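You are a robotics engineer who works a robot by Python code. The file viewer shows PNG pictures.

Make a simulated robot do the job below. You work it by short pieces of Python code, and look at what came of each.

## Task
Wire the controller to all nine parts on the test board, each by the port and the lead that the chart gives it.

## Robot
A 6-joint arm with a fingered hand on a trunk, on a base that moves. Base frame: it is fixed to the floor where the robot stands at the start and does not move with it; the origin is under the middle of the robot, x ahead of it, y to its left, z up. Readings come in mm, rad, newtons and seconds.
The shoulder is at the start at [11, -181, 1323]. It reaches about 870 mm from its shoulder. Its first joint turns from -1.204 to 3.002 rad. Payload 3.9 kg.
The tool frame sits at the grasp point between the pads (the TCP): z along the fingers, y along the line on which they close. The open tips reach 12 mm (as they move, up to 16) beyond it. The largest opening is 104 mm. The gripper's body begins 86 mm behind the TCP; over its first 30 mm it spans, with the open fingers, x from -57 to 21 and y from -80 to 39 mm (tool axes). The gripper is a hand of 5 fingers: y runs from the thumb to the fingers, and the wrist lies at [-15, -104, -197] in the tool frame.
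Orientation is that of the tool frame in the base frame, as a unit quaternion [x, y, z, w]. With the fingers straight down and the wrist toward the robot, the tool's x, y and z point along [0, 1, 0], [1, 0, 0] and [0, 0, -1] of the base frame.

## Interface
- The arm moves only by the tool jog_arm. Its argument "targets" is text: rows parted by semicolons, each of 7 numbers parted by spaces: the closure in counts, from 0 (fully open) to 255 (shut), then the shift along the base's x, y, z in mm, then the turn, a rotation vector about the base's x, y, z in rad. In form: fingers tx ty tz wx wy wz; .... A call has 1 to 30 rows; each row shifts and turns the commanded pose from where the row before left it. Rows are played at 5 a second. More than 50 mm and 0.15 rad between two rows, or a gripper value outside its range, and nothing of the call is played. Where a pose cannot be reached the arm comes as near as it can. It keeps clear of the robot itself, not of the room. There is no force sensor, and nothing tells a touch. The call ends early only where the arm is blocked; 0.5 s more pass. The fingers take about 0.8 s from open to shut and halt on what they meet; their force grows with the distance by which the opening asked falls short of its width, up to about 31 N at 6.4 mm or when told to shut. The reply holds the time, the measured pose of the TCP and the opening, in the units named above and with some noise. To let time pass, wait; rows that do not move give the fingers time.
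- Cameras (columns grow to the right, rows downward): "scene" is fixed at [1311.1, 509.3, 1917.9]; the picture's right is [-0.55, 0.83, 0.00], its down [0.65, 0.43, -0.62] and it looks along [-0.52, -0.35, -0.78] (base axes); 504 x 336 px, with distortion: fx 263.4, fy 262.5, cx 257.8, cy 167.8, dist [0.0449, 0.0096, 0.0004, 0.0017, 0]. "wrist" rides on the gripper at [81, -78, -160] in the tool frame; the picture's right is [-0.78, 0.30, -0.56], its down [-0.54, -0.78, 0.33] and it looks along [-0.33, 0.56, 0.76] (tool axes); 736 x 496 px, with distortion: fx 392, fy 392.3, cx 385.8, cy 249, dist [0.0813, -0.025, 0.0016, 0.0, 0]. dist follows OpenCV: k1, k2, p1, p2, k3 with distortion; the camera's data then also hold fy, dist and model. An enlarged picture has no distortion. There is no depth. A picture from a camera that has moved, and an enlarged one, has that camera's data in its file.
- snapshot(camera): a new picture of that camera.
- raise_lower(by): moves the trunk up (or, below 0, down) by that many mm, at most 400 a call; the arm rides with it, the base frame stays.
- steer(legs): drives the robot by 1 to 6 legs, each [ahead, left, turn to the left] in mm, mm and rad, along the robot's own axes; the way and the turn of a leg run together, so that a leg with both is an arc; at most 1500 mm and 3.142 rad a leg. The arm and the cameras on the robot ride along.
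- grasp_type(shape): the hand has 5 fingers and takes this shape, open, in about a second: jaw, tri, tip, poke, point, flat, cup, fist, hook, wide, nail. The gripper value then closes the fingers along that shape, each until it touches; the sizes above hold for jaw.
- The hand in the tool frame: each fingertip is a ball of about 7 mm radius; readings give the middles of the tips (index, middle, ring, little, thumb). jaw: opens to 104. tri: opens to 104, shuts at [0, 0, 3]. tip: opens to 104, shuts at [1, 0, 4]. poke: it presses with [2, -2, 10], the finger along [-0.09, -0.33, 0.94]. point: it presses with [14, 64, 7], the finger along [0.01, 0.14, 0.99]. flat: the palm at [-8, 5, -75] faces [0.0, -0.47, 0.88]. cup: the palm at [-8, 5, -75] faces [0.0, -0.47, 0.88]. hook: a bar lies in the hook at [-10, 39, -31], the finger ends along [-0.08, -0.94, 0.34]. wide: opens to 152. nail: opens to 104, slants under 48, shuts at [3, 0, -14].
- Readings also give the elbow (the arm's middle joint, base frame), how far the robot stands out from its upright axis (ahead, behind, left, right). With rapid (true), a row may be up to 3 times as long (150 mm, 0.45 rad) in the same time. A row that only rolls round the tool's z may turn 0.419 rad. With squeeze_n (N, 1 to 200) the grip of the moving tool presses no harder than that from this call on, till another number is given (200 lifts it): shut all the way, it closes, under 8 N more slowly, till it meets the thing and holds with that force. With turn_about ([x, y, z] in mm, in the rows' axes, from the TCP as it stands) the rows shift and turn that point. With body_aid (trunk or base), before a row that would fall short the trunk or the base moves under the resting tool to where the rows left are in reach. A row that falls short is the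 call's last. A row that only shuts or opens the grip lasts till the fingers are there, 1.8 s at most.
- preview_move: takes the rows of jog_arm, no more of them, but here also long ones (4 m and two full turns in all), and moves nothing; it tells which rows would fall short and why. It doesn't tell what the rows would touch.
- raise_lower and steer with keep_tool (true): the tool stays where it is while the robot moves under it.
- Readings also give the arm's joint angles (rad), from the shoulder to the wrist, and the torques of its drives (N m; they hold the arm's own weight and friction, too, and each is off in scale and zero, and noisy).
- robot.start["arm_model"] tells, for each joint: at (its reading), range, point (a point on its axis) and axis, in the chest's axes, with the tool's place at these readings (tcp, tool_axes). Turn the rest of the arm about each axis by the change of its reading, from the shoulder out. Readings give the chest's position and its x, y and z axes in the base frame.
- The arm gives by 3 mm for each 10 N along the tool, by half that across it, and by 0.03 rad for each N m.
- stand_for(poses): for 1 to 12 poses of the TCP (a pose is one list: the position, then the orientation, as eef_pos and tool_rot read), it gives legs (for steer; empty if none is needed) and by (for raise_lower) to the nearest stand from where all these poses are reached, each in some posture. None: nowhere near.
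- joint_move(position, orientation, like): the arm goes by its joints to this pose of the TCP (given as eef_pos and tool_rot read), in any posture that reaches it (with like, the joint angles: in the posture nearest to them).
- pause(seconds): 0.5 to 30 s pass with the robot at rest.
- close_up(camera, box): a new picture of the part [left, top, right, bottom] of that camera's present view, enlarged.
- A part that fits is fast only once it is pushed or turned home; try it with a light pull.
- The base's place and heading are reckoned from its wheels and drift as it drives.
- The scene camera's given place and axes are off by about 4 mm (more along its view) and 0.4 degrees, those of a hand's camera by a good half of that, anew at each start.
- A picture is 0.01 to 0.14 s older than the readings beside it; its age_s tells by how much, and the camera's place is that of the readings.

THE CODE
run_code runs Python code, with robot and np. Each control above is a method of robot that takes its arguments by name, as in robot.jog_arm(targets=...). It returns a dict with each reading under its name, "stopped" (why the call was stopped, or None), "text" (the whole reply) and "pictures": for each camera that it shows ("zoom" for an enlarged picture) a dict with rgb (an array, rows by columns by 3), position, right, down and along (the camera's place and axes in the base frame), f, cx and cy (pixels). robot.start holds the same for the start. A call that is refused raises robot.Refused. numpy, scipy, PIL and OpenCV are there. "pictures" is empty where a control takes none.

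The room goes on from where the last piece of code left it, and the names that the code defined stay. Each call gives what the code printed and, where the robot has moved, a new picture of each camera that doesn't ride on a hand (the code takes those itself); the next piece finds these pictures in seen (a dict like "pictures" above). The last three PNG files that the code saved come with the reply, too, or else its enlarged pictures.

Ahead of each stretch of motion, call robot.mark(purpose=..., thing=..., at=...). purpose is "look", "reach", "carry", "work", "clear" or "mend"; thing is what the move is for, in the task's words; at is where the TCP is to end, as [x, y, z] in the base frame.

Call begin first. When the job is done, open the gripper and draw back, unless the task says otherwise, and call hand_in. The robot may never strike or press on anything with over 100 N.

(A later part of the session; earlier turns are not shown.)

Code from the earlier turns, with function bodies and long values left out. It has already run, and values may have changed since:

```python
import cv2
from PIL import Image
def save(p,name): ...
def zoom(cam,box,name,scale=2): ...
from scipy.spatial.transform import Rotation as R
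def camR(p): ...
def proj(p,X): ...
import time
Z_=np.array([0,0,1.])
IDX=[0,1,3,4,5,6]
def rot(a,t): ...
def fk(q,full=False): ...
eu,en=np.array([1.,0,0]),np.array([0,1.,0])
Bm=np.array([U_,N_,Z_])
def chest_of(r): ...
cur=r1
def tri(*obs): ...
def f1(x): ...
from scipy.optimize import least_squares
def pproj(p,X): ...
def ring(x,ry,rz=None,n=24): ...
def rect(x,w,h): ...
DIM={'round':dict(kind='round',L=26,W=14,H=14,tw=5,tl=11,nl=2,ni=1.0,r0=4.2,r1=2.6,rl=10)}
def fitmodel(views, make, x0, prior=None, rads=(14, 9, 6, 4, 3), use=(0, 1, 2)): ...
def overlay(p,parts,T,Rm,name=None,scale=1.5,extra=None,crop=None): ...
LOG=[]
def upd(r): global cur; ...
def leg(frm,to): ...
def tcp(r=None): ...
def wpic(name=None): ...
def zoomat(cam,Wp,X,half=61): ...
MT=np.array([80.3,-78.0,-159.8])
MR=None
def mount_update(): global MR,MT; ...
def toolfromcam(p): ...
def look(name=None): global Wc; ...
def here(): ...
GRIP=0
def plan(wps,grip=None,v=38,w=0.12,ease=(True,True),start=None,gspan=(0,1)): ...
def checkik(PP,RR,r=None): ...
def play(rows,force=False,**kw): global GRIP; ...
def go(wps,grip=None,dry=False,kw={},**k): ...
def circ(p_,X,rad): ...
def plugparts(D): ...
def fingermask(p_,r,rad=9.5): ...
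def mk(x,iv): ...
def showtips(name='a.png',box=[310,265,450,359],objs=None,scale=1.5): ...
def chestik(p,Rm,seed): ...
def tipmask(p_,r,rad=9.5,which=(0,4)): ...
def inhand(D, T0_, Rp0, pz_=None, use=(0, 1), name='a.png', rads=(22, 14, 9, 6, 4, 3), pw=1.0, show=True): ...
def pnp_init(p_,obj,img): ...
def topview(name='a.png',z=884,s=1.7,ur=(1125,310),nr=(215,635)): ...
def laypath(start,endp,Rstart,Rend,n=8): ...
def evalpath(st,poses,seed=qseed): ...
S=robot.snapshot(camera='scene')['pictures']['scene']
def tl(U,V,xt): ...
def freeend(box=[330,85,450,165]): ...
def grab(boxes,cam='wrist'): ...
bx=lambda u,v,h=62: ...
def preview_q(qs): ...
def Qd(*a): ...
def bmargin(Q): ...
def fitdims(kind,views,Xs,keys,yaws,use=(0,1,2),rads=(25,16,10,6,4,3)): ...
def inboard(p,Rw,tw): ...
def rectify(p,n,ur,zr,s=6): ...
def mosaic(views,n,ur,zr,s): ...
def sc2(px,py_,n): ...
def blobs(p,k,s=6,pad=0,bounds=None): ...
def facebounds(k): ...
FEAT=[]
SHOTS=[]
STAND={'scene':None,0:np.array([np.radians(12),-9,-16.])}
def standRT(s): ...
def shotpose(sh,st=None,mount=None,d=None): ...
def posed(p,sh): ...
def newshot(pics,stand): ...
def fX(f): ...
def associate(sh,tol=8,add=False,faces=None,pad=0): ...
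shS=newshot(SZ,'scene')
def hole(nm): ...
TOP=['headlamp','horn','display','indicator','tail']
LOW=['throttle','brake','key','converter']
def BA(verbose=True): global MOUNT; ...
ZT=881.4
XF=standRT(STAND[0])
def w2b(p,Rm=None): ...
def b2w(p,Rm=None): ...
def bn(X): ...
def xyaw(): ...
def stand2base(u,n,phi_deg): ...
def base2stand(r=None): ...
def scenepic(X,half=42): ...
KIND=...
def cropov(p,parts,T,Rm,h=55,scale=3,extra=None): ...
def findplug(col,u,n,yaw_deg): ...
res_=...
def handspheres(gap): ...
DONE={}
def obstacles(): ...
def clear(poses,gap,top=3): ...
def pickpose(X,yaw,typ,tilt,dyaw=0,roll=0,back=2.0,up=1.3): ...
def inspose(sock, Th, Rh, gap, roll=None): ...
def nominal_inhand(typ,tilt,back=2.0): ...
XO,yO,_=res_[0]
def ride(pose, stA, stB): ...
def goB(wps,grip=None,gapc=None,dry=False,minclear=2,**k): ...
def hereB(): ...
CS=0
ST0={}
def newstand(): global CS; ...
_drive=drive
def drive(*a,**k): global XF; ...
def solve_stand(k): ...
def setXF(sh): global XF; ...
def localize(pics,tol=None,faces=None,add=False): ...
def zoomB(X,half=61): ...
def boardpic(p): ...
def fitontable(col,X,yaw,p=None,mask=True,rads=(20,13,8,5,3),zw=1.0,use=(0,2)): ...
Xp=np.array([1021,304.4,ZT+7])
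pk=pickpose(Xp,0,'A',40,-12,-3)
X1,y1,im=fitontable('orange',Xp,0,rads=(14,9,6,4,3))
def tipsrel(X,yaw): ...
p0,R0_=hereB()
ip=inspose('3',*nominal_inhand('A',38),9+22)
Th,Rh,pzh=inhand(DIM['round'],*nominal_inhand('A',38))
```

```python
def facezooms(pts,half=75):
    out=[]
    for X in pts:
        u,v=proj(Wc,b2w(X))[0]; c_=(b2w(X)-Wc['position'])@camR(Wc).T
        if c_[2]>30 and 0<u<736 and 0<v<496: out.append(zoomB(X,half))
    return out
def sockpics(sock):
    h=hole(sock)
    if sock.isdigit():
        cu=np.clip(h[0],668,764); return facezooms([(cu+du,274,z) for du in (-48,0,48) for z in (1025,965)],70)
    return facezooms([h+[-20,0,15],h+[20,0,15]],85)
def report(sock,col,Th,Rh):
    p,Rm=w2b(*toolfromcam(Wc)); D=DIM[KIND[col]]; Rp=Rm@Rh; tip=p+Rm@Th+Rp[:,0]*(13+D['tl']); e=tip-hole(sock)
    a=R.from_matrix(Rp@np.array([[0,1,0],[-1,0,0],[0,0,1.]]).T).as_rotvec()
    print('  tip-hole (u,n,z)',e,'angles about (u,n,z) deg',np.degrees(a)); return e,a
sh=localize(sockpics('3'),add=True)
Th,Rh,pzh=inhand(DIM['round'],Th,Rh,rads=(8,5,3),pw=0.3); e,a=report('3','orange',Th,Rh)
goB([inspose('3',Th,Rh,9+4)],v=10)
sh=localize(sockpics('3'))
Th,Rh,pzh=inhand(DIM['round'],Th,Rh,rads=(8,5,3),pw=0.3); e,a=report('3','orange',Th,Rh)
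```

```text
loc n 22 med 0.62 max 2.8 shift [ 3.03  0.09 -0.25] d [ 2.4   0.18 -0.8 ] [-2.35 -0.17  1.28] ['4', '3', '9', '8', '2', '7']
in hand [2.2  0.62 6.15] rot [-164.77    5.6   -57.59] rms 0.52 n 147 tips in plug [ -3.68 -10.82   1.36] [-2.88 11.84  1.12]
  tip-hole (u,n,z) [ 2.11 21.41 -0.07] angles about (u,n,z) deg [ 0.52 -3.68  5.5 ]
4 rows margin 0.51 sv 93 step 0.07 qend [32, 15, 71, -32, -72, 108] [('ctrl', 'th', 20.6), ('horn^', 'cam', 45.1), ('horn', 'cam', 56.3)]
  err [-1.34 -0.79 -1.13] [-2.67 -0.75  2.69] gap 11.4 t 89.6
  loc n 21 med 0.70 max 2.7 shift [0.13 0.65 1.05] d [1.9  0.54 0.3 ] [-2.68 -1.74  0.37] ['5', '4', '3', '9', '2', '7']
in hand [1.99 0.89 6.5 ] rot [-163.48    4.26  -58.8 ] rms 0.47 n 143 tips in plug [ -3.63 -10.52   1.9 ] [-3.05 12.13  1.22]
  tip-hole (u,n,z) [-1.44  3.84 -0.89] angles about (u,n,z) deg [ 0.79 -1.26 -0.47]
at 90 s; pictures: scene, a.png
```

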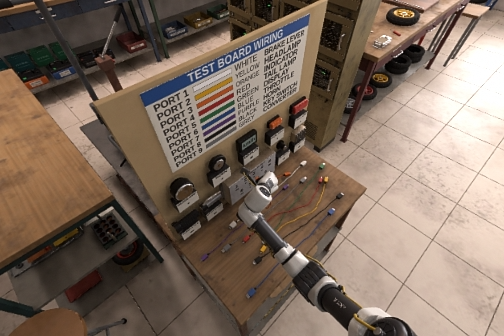

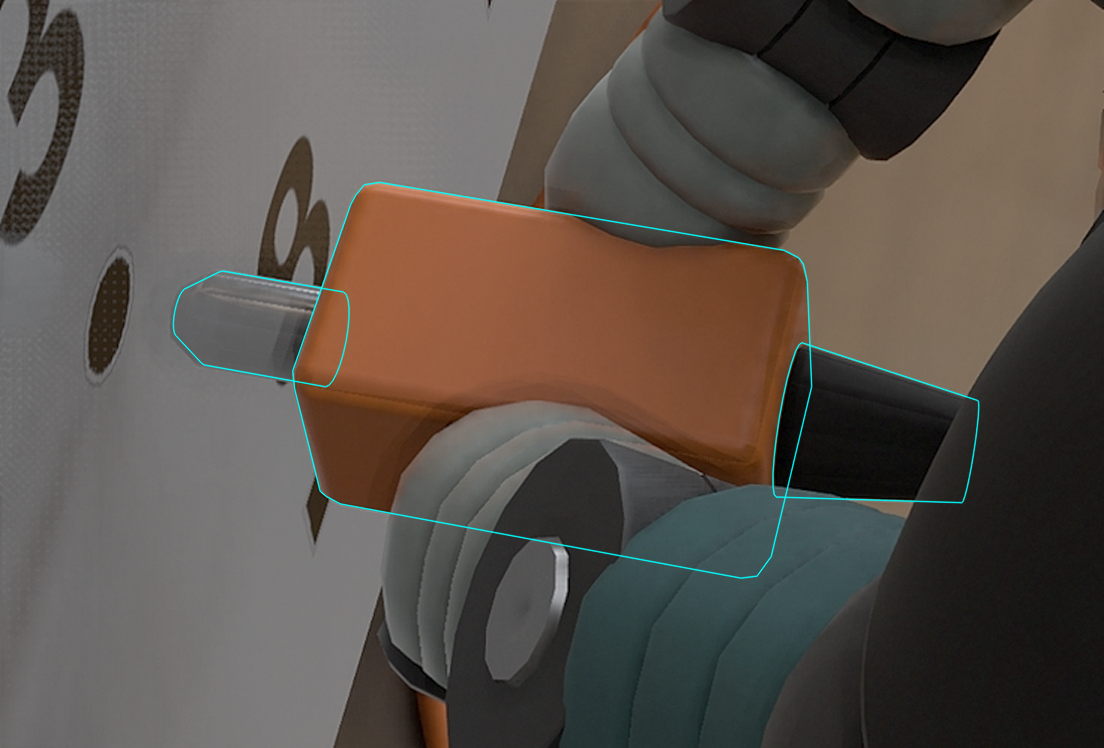

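```python
def inhand(D,T0_,Rp0,pz_=None,use=(0,1),name='a.png',rads=(22,14,9,6,4,3),pw=1.0,show=True,extra=None):
    if pz_ is None:
        look(); pt,Rt=toolfromcam(Wc); pz_=zoomat('wrist',Wc,pt+Rt@(T0_+Rp0[:,0]*4))
    pt,Rt=toolfromcam(pz_); ft=np.array(cur['fingertips']); parts=plugparts(D)
    sgn=np.sign((ft[0]-T0_)@Rp0[:,1]); ci=T0_+Rp0@np.array([(ft[0]-T0_)@Rp0[:,0],sgn*D['W']/2,D['H']/2-1])
    pz_['mask']=tipmask(pz_,cur,which=(4,))+[pproj(pz_,circ(pz_,pt+Rt@ci,5.5))]+list(pz_.get('xmask',[]))
    def mk(x,iv): return parts,pt+Rt@x[:3],Rt@R.from_rotvec(x[3:6]).as_matrix()@Rp0
    x,e,n=fitmodel([pz_],mk,np.r_[T0_,0,0,0],lambda x:np.r_[(x[:3]-T0_)*0.3*pw,x[3:6]*2*pw],use=use,rads=rads)
    Rp=R.from_rotvec(x[3:6]).as_matrix()@Rp0
    if show: overlay(pz_,*mk(x,0),name=name,scale=1.2,extra=extra)
    print('  in hand',x[:3],'axis',Rp[:,0],'rms %.2f n %d'%(e,n),'tips',(ft[0]-x[:3])@Rp,(ft[4]-x[:3])@Rp)
    return x[:3],Rp,pz_
def holeoutline(sock,col):
    D=DIM[KIND[col]]; h=hole(sock)
    if D['kind']=='round': P=ring(0,3.2)[:,[1,0,2]]
    else: P=rect(0,D['tw']+0.9,D['th']+0.9)[[0,1,3,2]][:,[1,0,2]]
    return np.array([b2w(h+q) for q in P])
def measure(sock,col,rads=(8,5,3),pw=0.3,add=False,name='a.png',use=(0,1)):
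    global Th,Rh,pzh
    look(); sh=localize(sockpics(sock),add=add)
    Th,Rh,pzh=inhand(DIM[KIND[col]],Th,Rh,rads=rads,pw=pw,name=name,use=use,extra=[holeoutline(sock,col)]); return report(sock,col,Th,Rh)
measure('3','orange')
goB([inspose('3',Th,Rh,9+1.5)],v=10)
measure('3','orange');
```

```text
loc n 21 med 0.72 max 2.9 shift [ 0.03 -0.   -0.04] d [1.5  0.42 0.26] [-2.79 -1.55  0.24] ['5', '4', '3', '9', '2', '7']
  in hand [1.99 0.87 6.47] axis [ 0.77 -0.08  0.63] rms 0.46 n 116 tips [ -3.6  -10.55   1.89] [-3.05 12.11  1.17]
  tip-hole (u,n,z) [-1.45  3.84 -0.92] angles about (u,n,z) deg [ 0.88 -1.35 -0.54]
1 rows margin 0.51 sv 92 step 0.03 qend [32, 15, 70, -34, -70, 109] [('ctrl', 'th', 18.3), ('horn^', 'cam', 46.3), ('horn', 'cam', 56.9)]
  err [ 2.04 -0.7   0.11] [ 3.52 -0.33 -0.93] gap 11.4 t 90.3
  loc n 21 med 0.53 max 2.5 shift [-1.43  0.05 -0.45] d [ 0.07  0.39 -0.2 ] [-2.53 -0.53  0.48] ['5', '4', '3', '9', '2', '7']
  in hand [1.99 0.88 6.46] axis [ 0.77 -0.08  0.63] rms 0.50 n 117 tips [ -3.63 -10.54   1.85] [-3.01 12.12  1.2 ]
  tip-hole (u,n,z) [ 0.48  0.87 -0.31] angles about (u,n,z) deg [0.13 0.22 0.12]
at 90 s; pictures: scene, a.png
```

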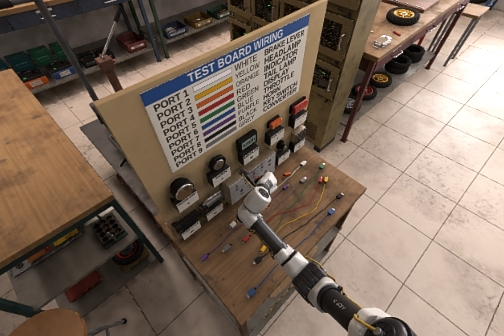

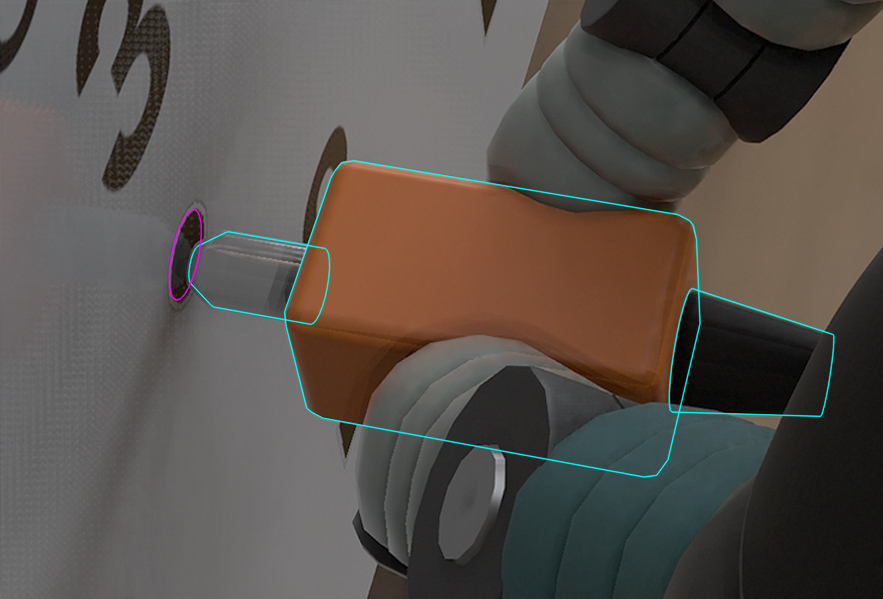

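```python
def nudge(steps,**kw):
    return play([[GRIP,*(XF[0].T@np.array(s,float)),0,0,0] for s in steps],force=True,**kw)
robot.mark(purpose='work',thing='orange lead into port 3',at=b2w(inspose('3',Th,Rh,0)[0]).tolist())
tq0=np.array(cur['joint torques'])
nudge([(-0.4,-1,0.3),(0,-2.5,0),(0,-2.5,0)]); print(np.array(cur['joint torques'])-tq0)
measure('3','orange',use=(0,));
```

```text
[ 1.46 -1.23 -0.24  0.25  0.11  0.61 -0.02]
  loc n 21 med 0.51 max 3.3 shift [-0.9   0.41 -0.21] d [-0.71  0.68 -0.39] [-1.91  1.22  0.64] ['5', '4', '9', '2', '7']
  in hand [1.39 0.83 6.12] axis [ 0.75 -0.09  0.65] rms 0.22 n 75 tips [ -3.54 -10.61   3.06] [-2.32 12.01  1.44]
  tip-hole (u,n,z) [-0.06 -2.32 -0.09] angles about (u,n,z) deg [1.82 1.04 0.33]
at 91 s; pictures: scene, a.png
```

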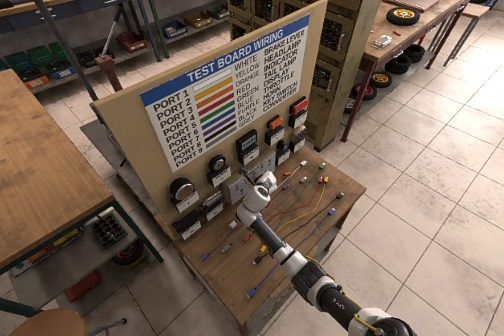

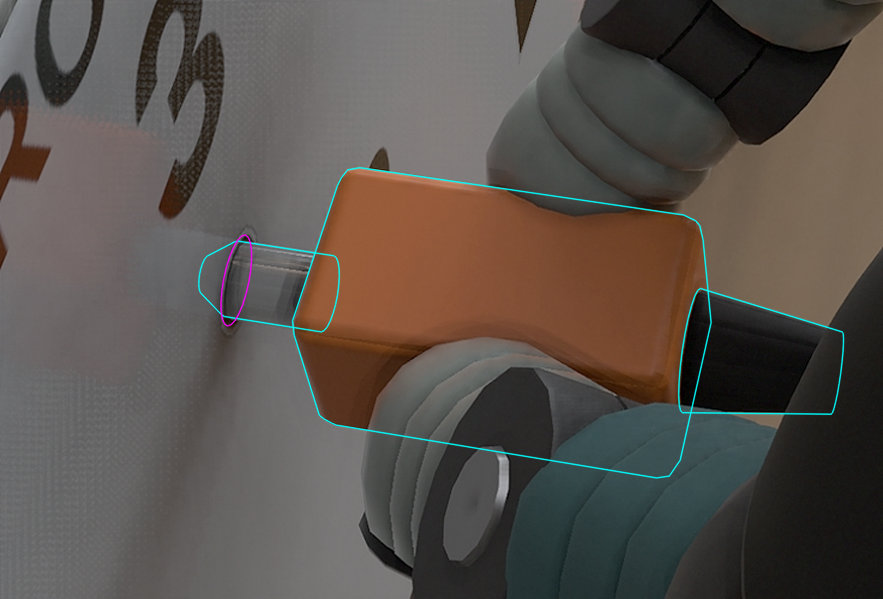

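```python
nudge([(0,-2.3,0),(0,-2.3,0),(0,-2.3,0)]); print(np.array(cur['joint torques'])-tq0)
measure('3','orange',use=(0,));
```

```text
[ 3.84 -1.53 -0.12 -0.58  0.4   1.75  0.15]
  loc n 20 med 0.54 max 3.2 shift [ 1.17  0.06 -0.82] d [ 0.4   0.65 -1.19] [-1.67  0.21  1.27] ['4', '9', '2', '7']
  in hand [0.43 1.43 5.73] axis [ 0.73 -0.13  0.67] rms 0.29 n 73 tips [ -2.36 -10.2    3.3 ] [-1.11 12.27  1.43]
  tip-hole (u,n,z) [-0.18 -4.32 -0.35] angles about (u,n,z) deg [3.52 1.96 2.53]
at 92 s; pictures: scene, a.png
```

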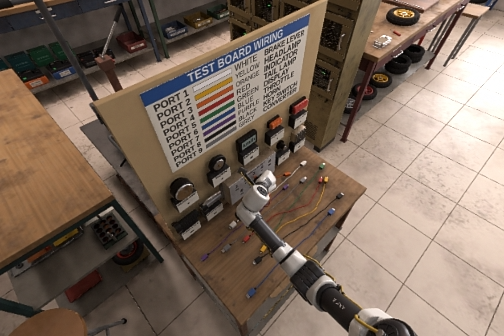

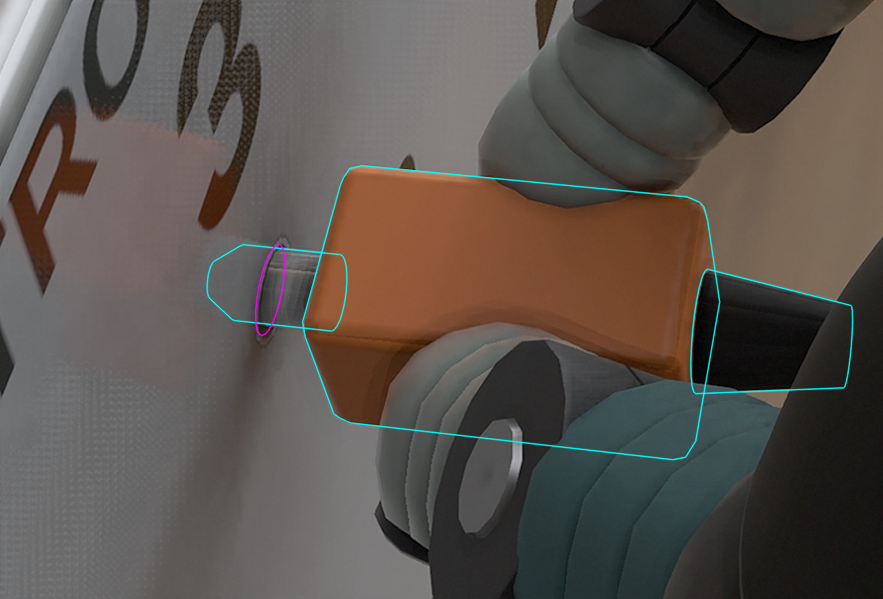

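```python
def jac(r=None):
    r=r or cur; c,Cm=chest_of(r); pp,RR,pts,ax=fk(np.array(r['joint angles']),True)
    return XF[0]@Cm@np.array([np.cross(ax[i],pp-pts[i]) for i in IDX]).T/1000
def force(tq0,r=None):
    J=jac(r); d=(np.array((r or cur)['joint torques'])-tq0)[IDX]; w=np.array([0.5,0.5,1,3,3,3]); F=np.linalg.lstsq(J.T*w[:,None],d*w,rcond=None)[0]; return F,d-J.T@F
print(jac().T)
for r_ in LOG[-2:]: print(force(tq0,r_))
for s in SHOTS[-3:]:
    pc,Rc=shotpose(s); Rt=Rc.T@MR; pt=pc-Rt@MT
    if s is SHOTS[-3]: pt0,Rt0_=pt,Rt
    print(pt-pt0,np.degrees(R.from_matrix(Rt@Rt0_.T).as_rotvec()))
print(cur['fingertips'])
zoom('scene',[225,150,309,206],'a.png',2);
```

```text
[[ 0.02 -0.3   0.61]
 [-0.6   0.12  0.25]
 [ 0.08 -0.09  0.42]
 [ 0.11 -0.04 -0.16]
 [ 0.07 -0.18  0.11]
 [-0.01 -0.02  0.03]]
(array([ 1.03, -2.73,  0.36]), array([ 0.39, -0.39, -0.23, -0.05,  0.01, -0.08]))
(array([ -2.37, -11.83,  -1.95]), array([ 1.48, -1.03, -0.64, -0.1 , -0.02, -0.06]))
[0. 0. 0.] [0. 0. 0.]
[-0.71 -3.88  1.  ] [ 0.04  0.01 -0.07]
[-1.1  -6.98  1.67] [ 0.2   0.05 -0.14]
[[1.6, 12.0, 3.0], [-7.8, -1.9, -58.9], [-24.6, -3.8, -65.9], [-37.4, -4.7, -71.0], [-0.2, -10.5, 2.4]]
at 92 s; pictures: a.png
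```

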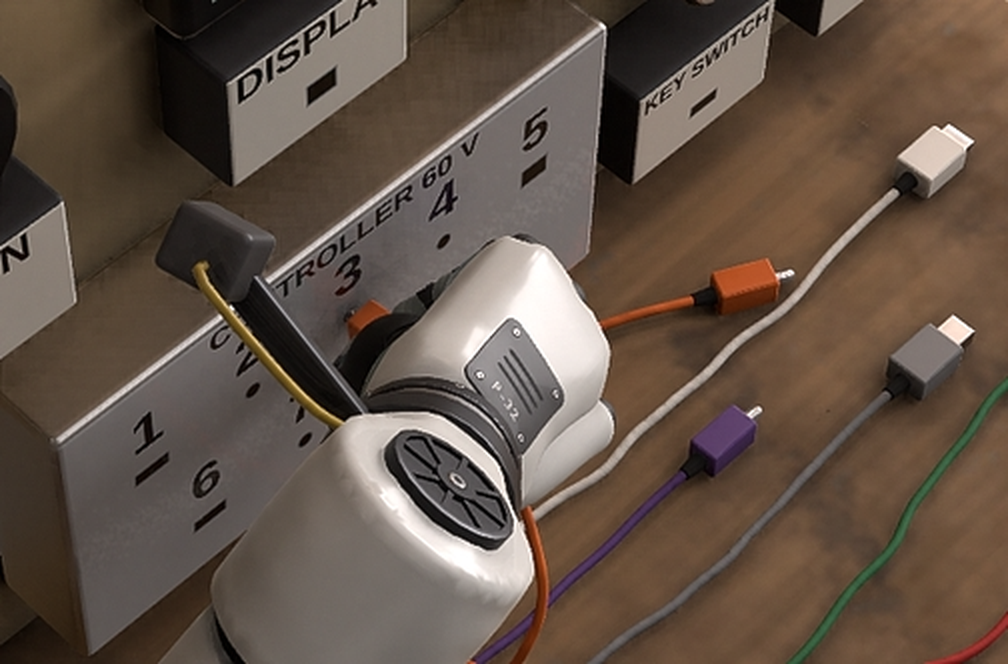

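```python
nudge([(1.0,0,-1.6),(0,-1,0)]); print(force(tq0)[0])
measure('3','orange',use=(0,));
```

```text
[ -0.41 -12.67  -2.59]
  loc n 22 med 0.59 max 3.0 shift [-1.2  -0.01  0.81] d [-0.71  0.56 -0.38] [-2.03 -0.54 -0.27] ['5', '4', '9', '2', '7']
  in hand [0.44 1.7  5.63] axis [ 0.76 -0.12  0.64] rms 0.22 n 74 tips [-2.05 -9.96  3.28] [-1.07 12.52  1.4 ]
  tip-hole (u,n,z) [-0.15 -5.08 -0.3 ] angles about (u,n,z) deg [1.22 2.06 2.  ]
at 93 s; pictures: scene, a.png
```

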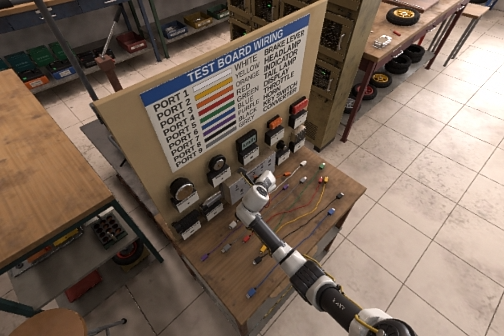

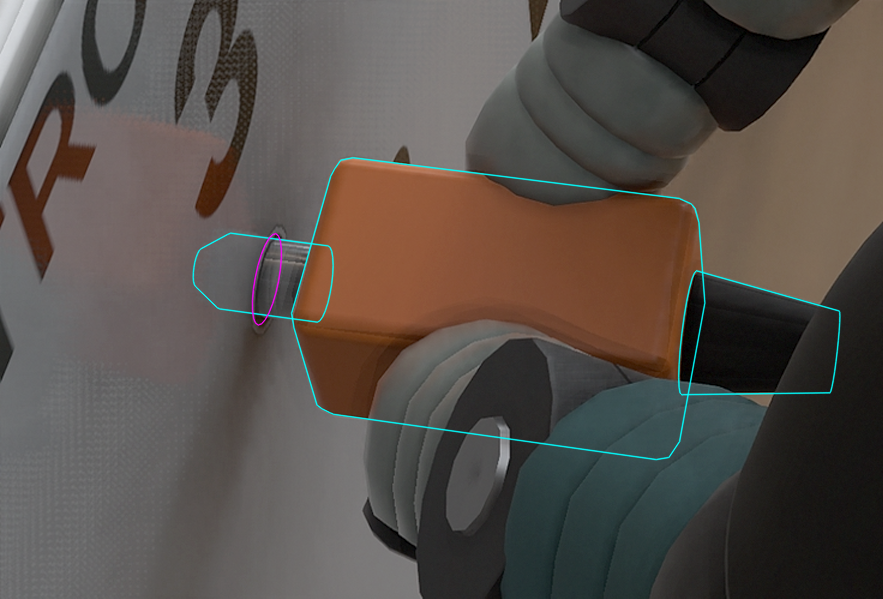

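```python
nudge([(0.4,-2,-0.3),(0.3,-2,-0.2)]); print(force(tq0)[0])
measure('3','orange',use=(0,));
```

```text
[ -0.33 -13.6   -1.71]
  loc n 20 med 0.54 max 3.9 shift [ 0.75 -0.74 -1.35] d [ 0.04 -0.15 -1.72] [-1.26 -0.22  0.18] ['5', '4', '2', '7']
  in hand [1.09 1.41 5.19] axis [ 0.77 -0.08  0.64] rms 0.24 n 72 tips [ -1.85 -10.32   2.71] [-0.78 11.97  1.92]
  tip-hole (u,n,z) [ 0.08 -9.06  0.07] angles about (u,n,z) deg [ 0.64  1.23 -0.4 ]
at 94 s; pictures: scene, a.png
```

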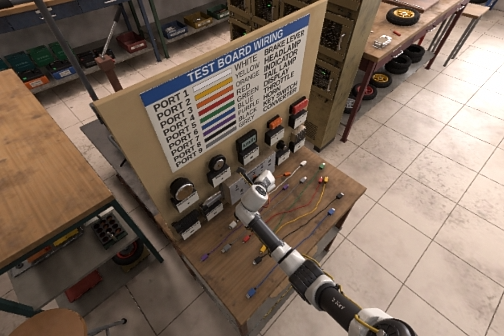

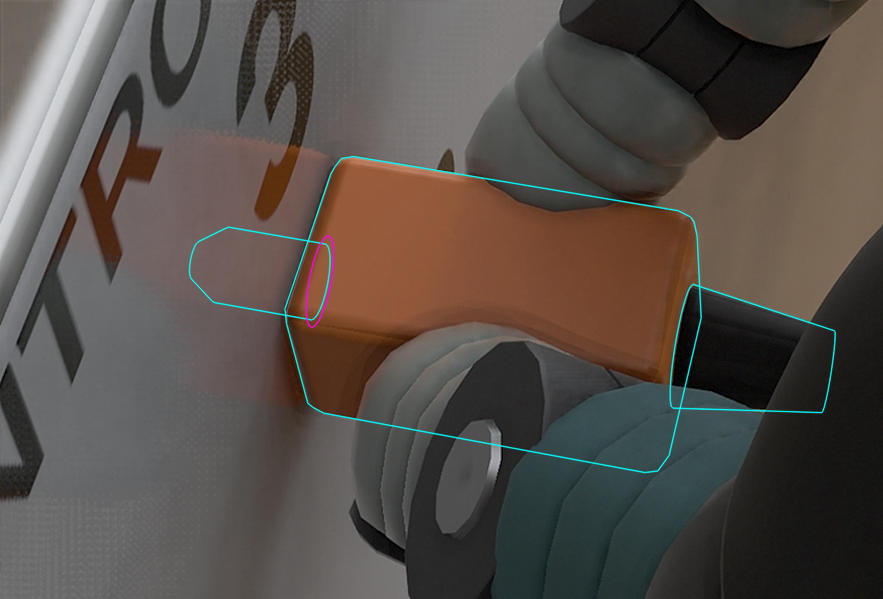

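```python
nudge([(0,-1.5,0),(0,0,0)]); print(force(tq0)[0])
nudge([(-0.6,4.5,0.8),(-0.6,4.5,0.8),(0,2.5,0.2)]); print(force(tq0)[0])
measure('3','orange',use=(0,));
```

```text
[ -0.73 -15.6   -1.86]
[-0.95  0.73  0.62]
  loc n 22 med 0.62 max 3.8 shift [-0.22  0.3   1.27] d [-0.17  0.14 -0.46] [-2.07 -0.1   1.02] ['5', '4', '9', '2', '7']
  in hand [ 9.82 -0.56  3.95] axis [-0.37  0.45  0.81] rms 0.53 n 73 tips [ 8.06 -8.43 -8.46] [-3.65 10.06 -4.91]
  tip-hole (u,n,z) [ -9.1    5.12 -12.08] angles about (u,n,z) deg [ 74.47  20.87 -28.46]
at 96 s; pictures: scene, a.png
```

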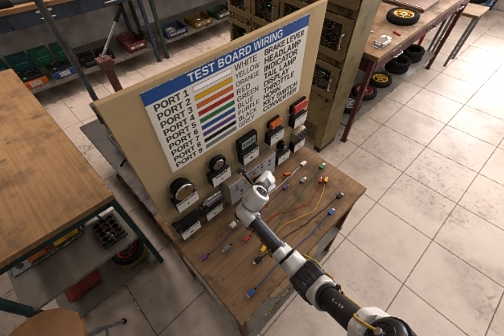

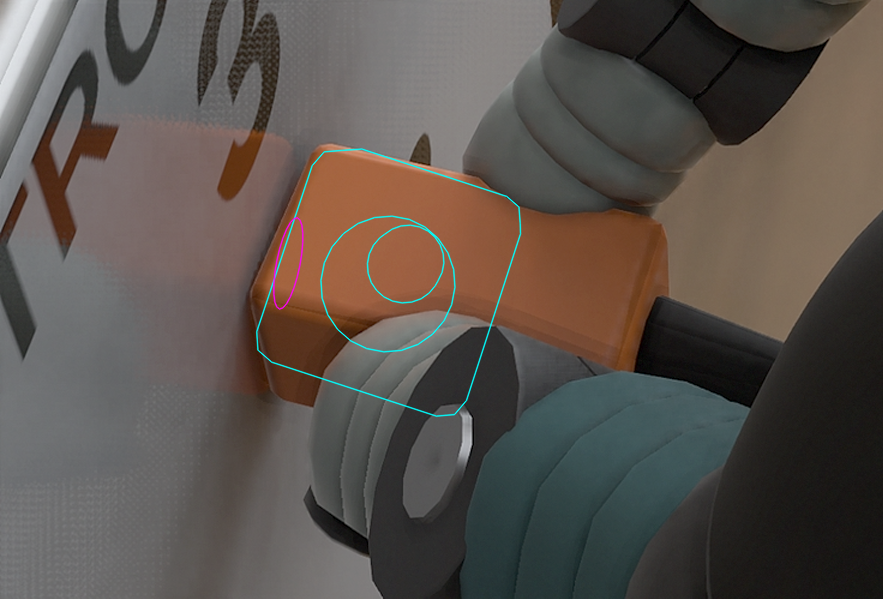

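```python
RSEAT=np.array([[0,1,0],[-1,0,0],[0,0,1.]])
def seated(sock,col,p=None,name=None,scale=1):
    D=DIM[KIND[col]]; parts=plugparts(D); h=hole(sock)+en*13
    if p is None:
        p=zoomB(h); p['mask']=tipmask(p,cur); p=boardpic(p)
    def mk(x,iv): return parts,h+x[:3],R.from_rotvec(x[3:6]).as_matrix()@RSEAT
    x,e,n=fitmodel([p],mk,np.zeros(6),lambda x:np.r_[x[0]*2,x[1]*0.2,x[2]*3,x[3:6]*[60,15,60]],use=(0,2),rads=(10,6,4,3))
    print('  seated?',sock,col,'offset',x[:3],'deg',np.degrees(x[3:]),'rms %.2f n %d'%(e,n)); return overlay(p,*mk(x,0),name=name,scale=scale)
def opencount(col,extra=11): return int(round(255*(1-(DIM[KIND[col]]['W']+extra)/104)))
def release(sock,col,back=38):
    DONE[sock]=col; p0,R0_=hereB(); robot.mark(purpose='clear',thing=col+' lead',at=b2w(p0+np.array([0,0.6,0.8])*back).tolist())
    play([[opencount(col),0,0,0,0,0,0]],force=True); return p0,R0_
p0,R0_=release('3','orange')
goB([(p0+[0,14,22],R0_),(p0+[-5,50,50],R0_)],v=25,minclear=-8)
localize(sockpics('3')); seated('3','orange',name='a.png'); print(cur['fingertips'])
save(Wc,'b.png'); topview('c.png',s=1.3);
```

```text
5 rows margin 0.51 sv 90 step 0.10 qend [27, 18, 87, -28, -81, 103] [('plug3', 'idx', 3.0), ('rel3', 'idx', 6.6), ('ctrl', 'th', 11.3)]
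  err [ 0.93 -0.66  0.28] [-0.04 -0.71 -2.77] gap 27.0 t 98.9
  loc n 21 med 0.45 max 2.8 shift [ 0.04 -0.43 -1.01] d [-0.14 -0.12 -1.62] [-2.23  0.94  0.85] ['5', '4', '9', '2', '7']
  seated? 3 orange offset [0.35 0.17 0.61] deg [ 1.31  0.47 -0.57] rms 0.30 n 175
[[0.2, 19.8, 4.0], [-8.6, -3.6, -47.9], [-25.3, -6.7, -55.8], [-37.6, -8.2, -61.7], [-0.1, -21.2, 3.1]]
at 99 s; pictures: scene, a.png, b.png, c.png
```

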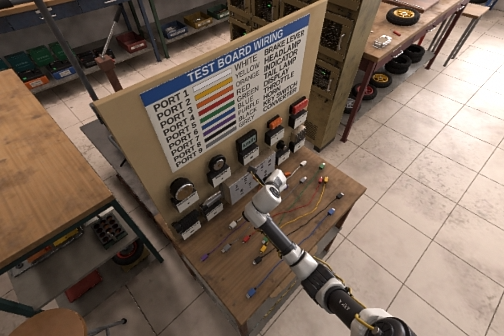

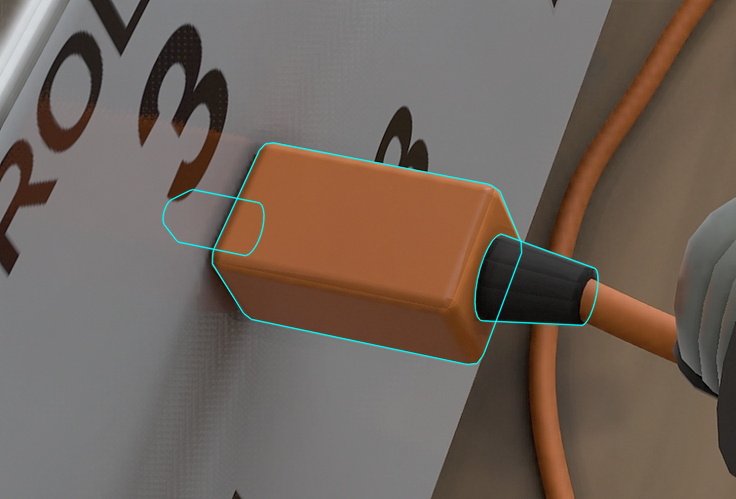

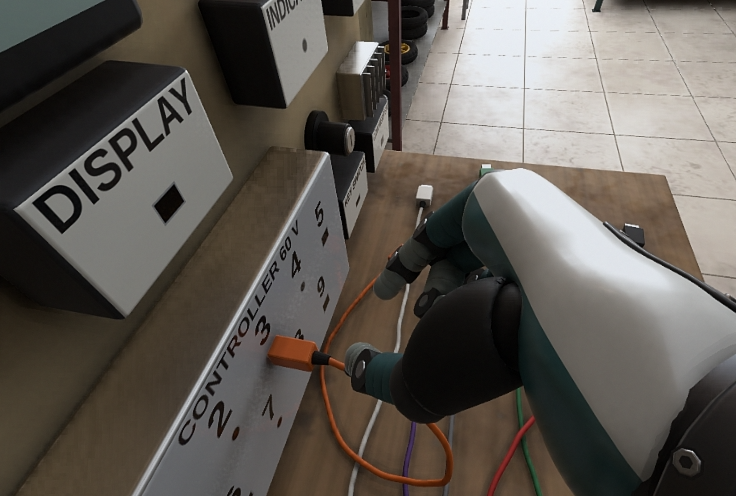

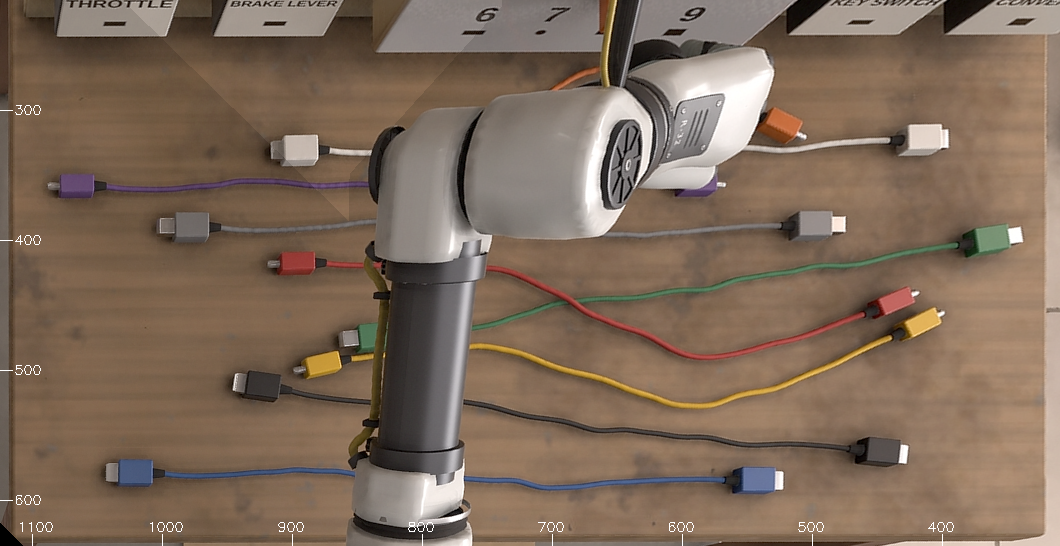

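```python
XO2,yO2,im=findplug('orange',527,312,155); Image.fromarray(im).resize((576,576)).save('a.png')
for tl_ in (44,50):
  for dy in (0,10,20,30):
    pk=pickpose(XO2,yO2,'B',tl_,dy,0); print(tl_,dy,clear([pk],25,4))
for tl_ in (38,44,50): print(tl_,clear([inspose('indicator',*nominal_inhand('B',tl_),0)],22),clear([inspose('1',*nominal_inhand('B',tl_),0)],25))
```

```text
orange [528.93 312.74] yaw 153.3 rms 0.15
44 0 [('ctrl', 'palm', -21.0), ('key', 'ring', -2.1), ('rel3', 'wr', 1.4), ('plug3', 'wr', 6.2)]
44 10 [('ctrl', 'palm', -14.0), ('key', 'idx', 4.1), ('table', 'idx', 10.5), ('key^', 'lit', 17.6)]
44 20 [('ctrl', 'idx', -11.0), ('key', 'idx', 9.6), ('table', 'idx', 10.5), ('key^', 'lit', 22.1)]
44 30 [('ctrl', 'mid', -2.2), ('table', 'idx', 10.5), ('key', 'idx', 16.5), ('key^', 'lit', 26.5)]
50 0 [('ctrl', 'palm', -21.0), ('rel3', 'wr', -16.3), ('plug3', 'wr', -9.2), ('key', 'idx', 3.4)]
50 10 [('ctrl', 'palm', -16.2), ('key', 'idx', 6.3), ('table', 'idx', 9.2), ('rel3', 'wr', 11.9)]
50 20 [('ctrl', 'idx', -11.0), ('table', 'idx', 9.2), ('key', 'idx', 12.2), ('key^', 'lit', 29.6)]
50 30 [('ctrl', 'mid', -1.8), ('table', 'idx', 9.2), ('key', 'idx', 19.3), ('key^', 'lit', 32.0)]
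38 [('indicator^', 'lit', -0.8), ('indicator', 'th', 8.1), ('board', 'lit', 47.2)] [('ctrl', 'th', 8.1), ('horn', 'lit', 29.0), ('brake^', 'idx', 45.9)]
44 [('indicator^', 'lit', 6.5), ('indicator', 'th', 8.1), ('board', 'th', 50.3)] [('ctrl', 'th', 8.1), ('horn', 'lit', 34.4), ('brake^', 'idx', 46.6)]
50 [('indicator', 'idx', 8.0), ('indicator^', 'lit', 13.7), ('board', 'idx', 50.2)] [('ctrl', 'idx', 8.1), ('horn', 'lit', 40.7), ('brake^', 'idx', 47.2)]
at 99 s; pictures: a.png
```

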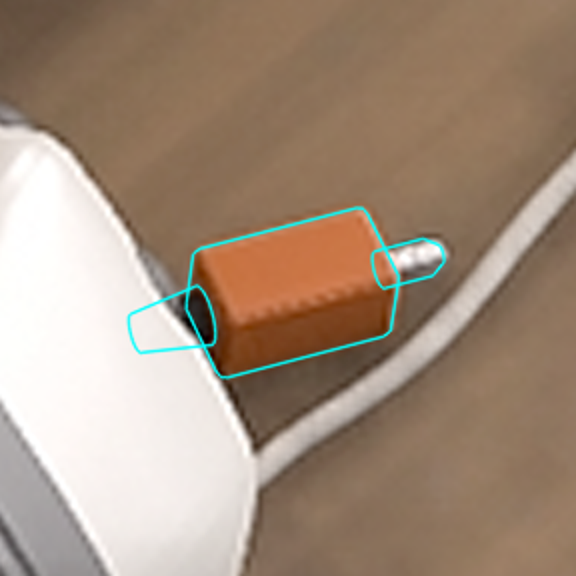

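```python
def topzoom(u,n,half=60,s=6,z=None,name='a.png',p=None):
    z=z or ZT+2; p=p or scenepic([u,n,z],42); uu,nn=np.meshgrid(np.arange(u+half,u-half,-1/s),np.arange(n-half*.7,n+half*.7,1/s)); q=pproj(p,np.c_[uu.ravel(),nn.ravel(),np.full(uu.size,z)])
    im=cv2.remap(p['rgb'],q[:,0].reshape(uu.shape).astype(np.float32),q[:,1].reshape(uu.shape).astype(np.float32),cv2.INTER_CUBIC); im=(255*(im/255.)**0.75).astype(np.uint8).copy()
    for a in range(int(np.ceil((u-half)/20)*20),int(u+half),20):
        x=int((u+half-a)*s); cv2.putText(im,str(a),(x-14,12),0,0.4,(255,255,255),1)
        for b in range(int(np.ceil((n-half*.7)/20)*20),int(n+half*.7),20):
            y=int((b-n+half*.7)*s); cv2.drawMarker(im,(x,y),(0,255,255),cv2.MARKER_CROSS,5); cv2.putText(im,str(b),(0,y+4),0,0.4,(255,255,255),1)
    if name: Image.fromarray(im).save(name)
    return im
topzoom(515,340,70,6)
for tl_,dy in ((10,5),(15,8),(20,10),(20,14)):
    pk=pickpose(XO2,yO2,'B',tl_,dy,0,back=3,up=2.5); print(tl_,dy,clear([pk],21,3))
pk1=pickpose(XO2,yO2,'B',12,6,0,back=3,up=2.5)
XO3=np.array([505,350,ZT+7]); pk2=pickpose(XO3,np.radians(185),'B',12,0,0,back=3,up=2.5); pk3=pickpose(XO3,np.radians(185),'B',50,0,0,back=3,up=2.5); print(clear([pk3],12))
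ip=inspose('indicator',*nominal_inhand('B',48),0); pkw=pickpose(res_[3][0],res_[3][1],'B',50,8); ipw=inspose('1',*nominal_inhand('B',48),0); print('white',clear([pkw],30))
for st in [(860,935,0,1322),(900,935,0,1322),(860,935,0.1,1322),(900,935,0.1,1322),(860,935,0.1,1270),(830,935,0.15,1270)]:
    print(st,[(round(float(m),2),int(s_)) for q,m,s_ in evalpath(st,[pk1,pk2,pk3,ip,pkw,ipw])])
```

```text
10 5 [('key^', 'mid', -6.4), ('key', 'idx', 1.6), ('table', 'idx', 16.1)]
15 8 [('key^', 'ring', -5.3), ('key', 'idx', -0.3), ('ctrl', 'palm', 14.2)]
20 10 [('key^', 'ring', -3.9), ('key', 'idx', 1.8), ('ctrl', 'palm', 5.9)]
20 14 [('key^', 'ring', -2.0), ('key', 'mid', 3.1), ('ctrl', 'palm', 6.3)]
[('table', 'idx', 10.4), ('ctrl', 'idx', 39.4), ('key^', 'lit', 49.2)]
white [('table', 'idx', 9.2), ('key^', 'ring', 16.6), ('key', 'idx', 25.8)]
(860, 935, 0, 1322) [(0.32, 83), (0.44, 101), (0.2, 63), (0.53, 88), (0.39, 53), (0.04, 100)]
(900, 935, 0, 1322) [(0.4, 80), (0.53, 99), (0.28, 62), (0.54, 78), (0.47, 49), (0.14, 98)]
(860, 935, 0.1, 1322) [(0.41, 92), (0.56, 100), (0.29, 70), (0.62, 83), (0.48, 61), (0.15, 97)]
(900, 935, 0.1, 1322) [(0.49, 90), (0.65, 98), (0.37, 69), (0.63, 74), (0.56, 57), (0.26, 95)]
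(860, 935, 0.1, 1270) [(0.43, 99), (0.6, 98), (0.29, 80), (0.53, 81), (0.51, 75), (0.15, 96)]
(830, 935, 0.15, 1270) [(0.42, 101), (0.59, 96), (0.27, 83), (0.57, 79), (0.49, 79), (0.13, 96)]
at 99 s; pictures: a.png
```

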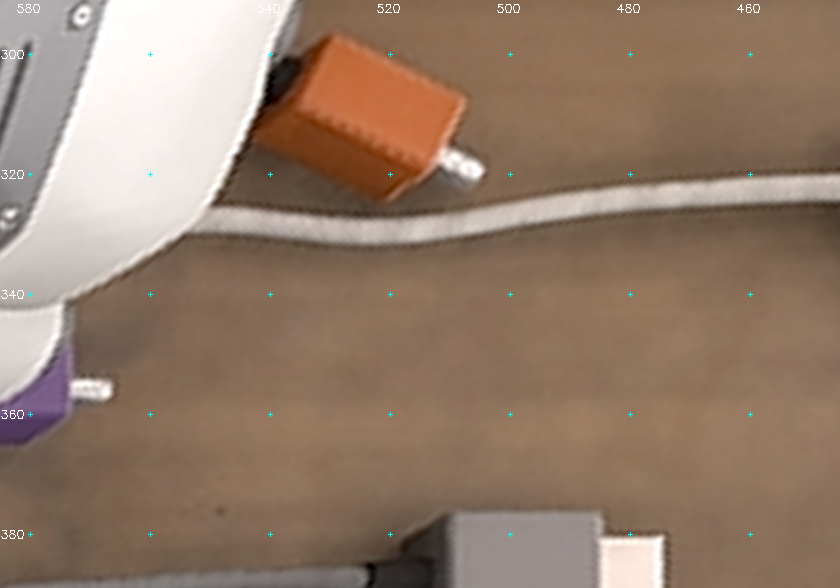

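```python
Wb=boardpic(Wc); Sb=posed(S,shS); Xs=Bm.T@np.array([1110-1110/1.8,255,1170-(820-522)/1.8]); pk_=zoom('wrist',[290,30,413,170],'a.png',1.3)
u,v=proj(S,Xs)[0]; print('key end',tri((Wb,349,137),(Sb,u,v)))
for nm,(mx,my),(wu,wv) in [('fin',(1259,765),(377,57))]:
    Xs=Bm.T@np.array([1110-mx/1.8,255,1170-(my-522)/1.8]); print(nm,tri((Wb,wu,wv),(Sb,*proj(S,Xs)[0])))
for tl_ in (0,10,20,30,40):
    print(tl_,[(dy,clear([pickpose(XO2,yO2,'B',tl_,dy,0,back=4,up=2.5)],19,1)[0]) for dy in (10,18,26,34)])
```

```text
key end (array([ 505.91,  262.94, 1021.75]), [1.43, 1.43])
fin (array([ 438.94,  274.28, 1066.71]), [0.74, 0.74])
0 [(10, ('key^', 'mid', -4.8)), (18, ('key^', 'mid', -7.2)), (26, ('key^', 'ring', -8.7)), (34, ('key^', 'ring', -11.0))]
10 [(10, ('key^', 'ring', -3.9)), (18, ('key^', 'ring', -6.7)), (26, ('key^', 'ring', -8.9)), (34, ('key^', 'lit', -8.5))]
20 [(10, ('key^', 'ring', -3.2)), (18, ('key^', 'lit', -3.1)), (26, ('key^', 'lit', -4.4)), (34, ('key^', 'lit', -3.0))]
30 [(10, ('ctrl', 'palm', -8.4)), (18, ('ctrl', 'palm', -2.5)), (26, ('ctrl', 'idx', -5.1)), (34, ('ctrl', 'idx', 0.1))]
40 [(10, ('ctrl', 'palm', -13.4)), (18, ('ctrl', 'idx', -11.0)), (26, ('ctrl', 'idx', -6.7)), (34, ('ctrl', 'mid', 0.0))]
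at 99 s; pictures: a.png
```

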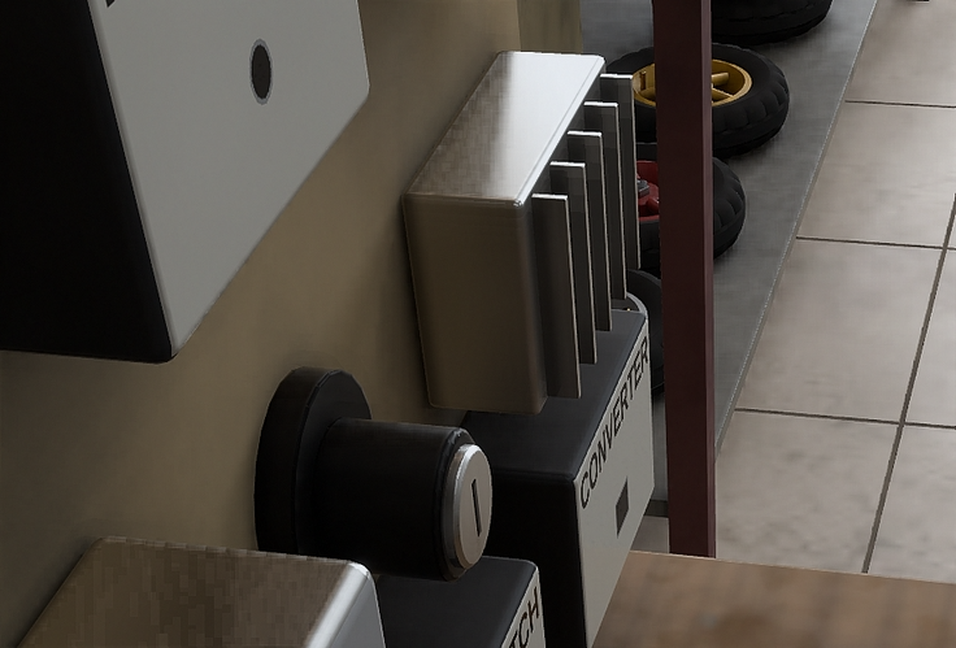

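```python
def obstacles():
    O=[('table',(322,60,800),(1115,625,ZT)),('board',(322,200,ZT),(1110,220,1570)),('ctrl',(582,200,922),(850,274,1063))]
    for k in TOP+LOW:
        h=hole(k); w=15 if k=='key' else 42; O.append((k,(h[0]-41,200,h[2]-19),(h[0]+41,262.2,h[2]+36))); O.append((k+'^',(h[0]-w,200,h[2]+36),(h[0]+w,270 if k=='headlamp' else 265,h[2]+100)))
    for k,col in DONE.items():
        h=hole(k); w=DIM[KIND[col]]['W']/2; O.append(('plug'+k,(h[0]-w,h[1],h[2]-7),(h[0]+w,h[1]+26,h[2]+7))); O.append(('rel'+k,(h[0]-4,h[1],h[2]-4),(h[0]+4,h[1]+36,h[2]+4)))
    return O
for tl_ in (10,16,22):
    print(tl_,[(dy,clear([pickpose(XO2,yO2,'B',tl_,dy,-3,back=3,up=2.5)],19,1)[0]) for dy in (8,14,20)], clear([pickpose(XO2,yO2,'B',tl_,14,3,back=3,up=2.5)],19,1)[0])
```

```text
10 [(8, ('key', 'idx', -2.1)), (14, ('key', 'idx', -1.3)), (20, ('key', 'idx', 0.0))] ('key', 'idx', 7.2)
16 [(8, ('key', 'idx', -4.7)), (14, ('key', 'idx', -1.5)), (20, ('key', 'mid', 0.6))] ('key', 'idx', 6.7)
22 [(8, ('key', 'mid', -2.8)), (14, ('key', 'mid', -1.8)), (20, ('key', 'mid', 0.1))] ('ctrl', 'palm', 6.8)
at 99 s; pictures: none, as the robot has not moved
```

```python
pk1=pickpose(XO2,yO2,'B',16,14,3,back=3,up=2.6)
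stB=(885,936,np.radians(6),1322)
hov=(pk1[0]+[-10,70,150],pk1[1]); pre=ride(hov,base2stand(),stB); print(pre[0])
robot.mark(purpose='reach',thing='orange lead, other plug',at=b2w(pk1[0]).tolist())
goB([pre],opencount('orange',6),v=36,w=0.135)
drive(885,936,6)
look('a.png'); print(cur['fingertips'])
```

```text
[ 765.01  398.57 1045.27]
14 rows margin 0.41 sv 85 step 0.13 qend [26, 21, 101, -3, -92, 9] [('rel3', 'th', 47.9), ('plug3', 'th', 51.0), ('ctrl', 'th', 58.3)]
  err [ 0.18  1.06 -0.86] [ 2.28 -2.96 -0.46] gap 18.8 t 102.1
stand [ 884.9   932.36    0.1  1322.3 ] hand [ 521.76  381.18 1044.28]
[[-0.7, 17.3, 3.8], [-8.6, -3.1, -46.8], [-25.2, -7.3, -54.7], [-36.4, -8.2, -62.4], [0.6, -18.4, 2.3]]
at 105 s; pictures: scene, a.png
```

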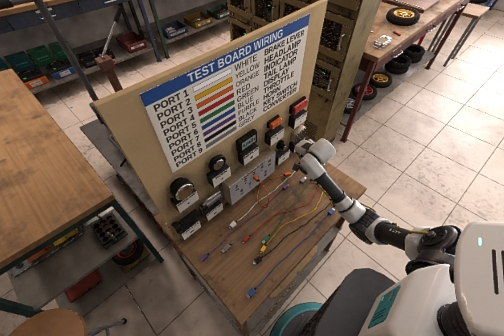

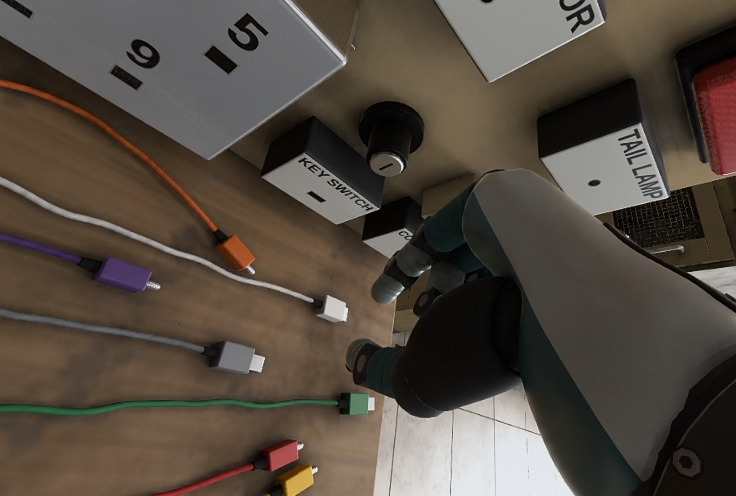

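```python
sh=localize(grab([bx(322,186,66),bx(610,160,85),bx(230,48,66),bx(135,62,66),bx(530,40,85)]),add=True)
XO2,yO2,im=fitontable('orange',XO2,yO2,mask=False); Image.fromarray(im).save('a.png')
t0=time.time(); BA(); print(time.time()-t0); setXF(SHOTS[-1])
```

```text
loc n 23 med 0.60 max 8.6 shift [-1.48  0.35 -0.3 ] d [-0.   0.   0.8] [-0.79 -0.78 -0.01] ['tail', 'key', '5', '9']
  plug [528.53 312.66 888.06] yaw 153.5 rms 0.36 n 145
scene 116 med 0.16 [ 1.68 -2.78  1.94] [ 2.39  0.15 -2.3 ]
0 49 med 0.26 [-0.21 -0.42  0.84] [ 0.73  0.48 -0.49]
0 12 med 0.72 [ 0.39  0.23 -0.51] [ 0.68  2.9  -0.19]
0 6 med 0.13 [-0.19  0.19 -0.29] [1.23 0.62 0.52]
1 10 med 0.14 [-0.37  0.18  0.52] [-0.51  0.34 -0.17]
1 20 med 0.15 [ 0.04 -0.09 -0.18] [-0.1   0.79  0.09]
1 22 med 0.49 [ 1.06 -0.77 -0.23] [-0.29  0.55  0.31]
1 21 med 0.31 [ 1.22 -0.06  0.96] [-1.01 -1.73 -0.32]
1 21 med 0.30 [ 1.24 -0.08  0.92] [-1.01 -1.59 -0.43]
1 21 med 0.26 [-0.15 -0.03  0.52] [-0.66 -0.71 -0.07]
1 21 med 0.23 [-1.04  0.39  0.21] [-0.44  1.35 -0.04]
1 20 med 0.23 [ 0.16  0.5  -0.63] [-0.59  0.54  0.91]
1 22 med 0.25 [-1.05  0.44  0.22] [-0.6  -0.36 -0.77]
1 20 med 0.43 [-0.26 -0.21 -1.28] [-0.76  0.51 -0.37]
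1 22 med 0.24 [-0.47 -0.04  0.  ] [-0.66  0.72  0.44]
1 21 med 0.29 [-0.37 -0.24 -0.93] [-0.57  1.73 -0.12]
2 23 med 0.06 [ 0.   -0.   -0.11] [-0.7  0.9 -0. ]
mount [0.39 1.52 1.22] [-0.23  1.77 -1.48] parts n 261.9329663121157 {0: (np.float64(10.99), [-15.1, 1.6]), 1: (np.float64(10.98), [-16.0, 1.8]), 2: (np.float64(10.95), [-16.6, 2.9])}
{'1': [812.0, 1007.1], '2': [763.8, 1006.9], '3': [715.6, 1007.1], '4': [667.2, 1006.9], '5': [619.0, 1007.0], '6': [787.9, 950.9], '7': [739.7, 950.9], '8': [691.4, 950.9], '9': [643.1, 950.9], 'headlamp': [1017.1, 1124.7], 'horn': [866.5, 1124.7], 'display': [715.6, 1124.7], 'indicator': [564.9, 1124.7], 'tail': [413.7, 1124.7], 'throttle': [1045.3, 940.8], 'brake': [928.6, 940.8], 'key': [502.4, 940.8], 'converter': [385.7, 940.8]}
46.51957964897156
at 105 s; pictures: a.png
```

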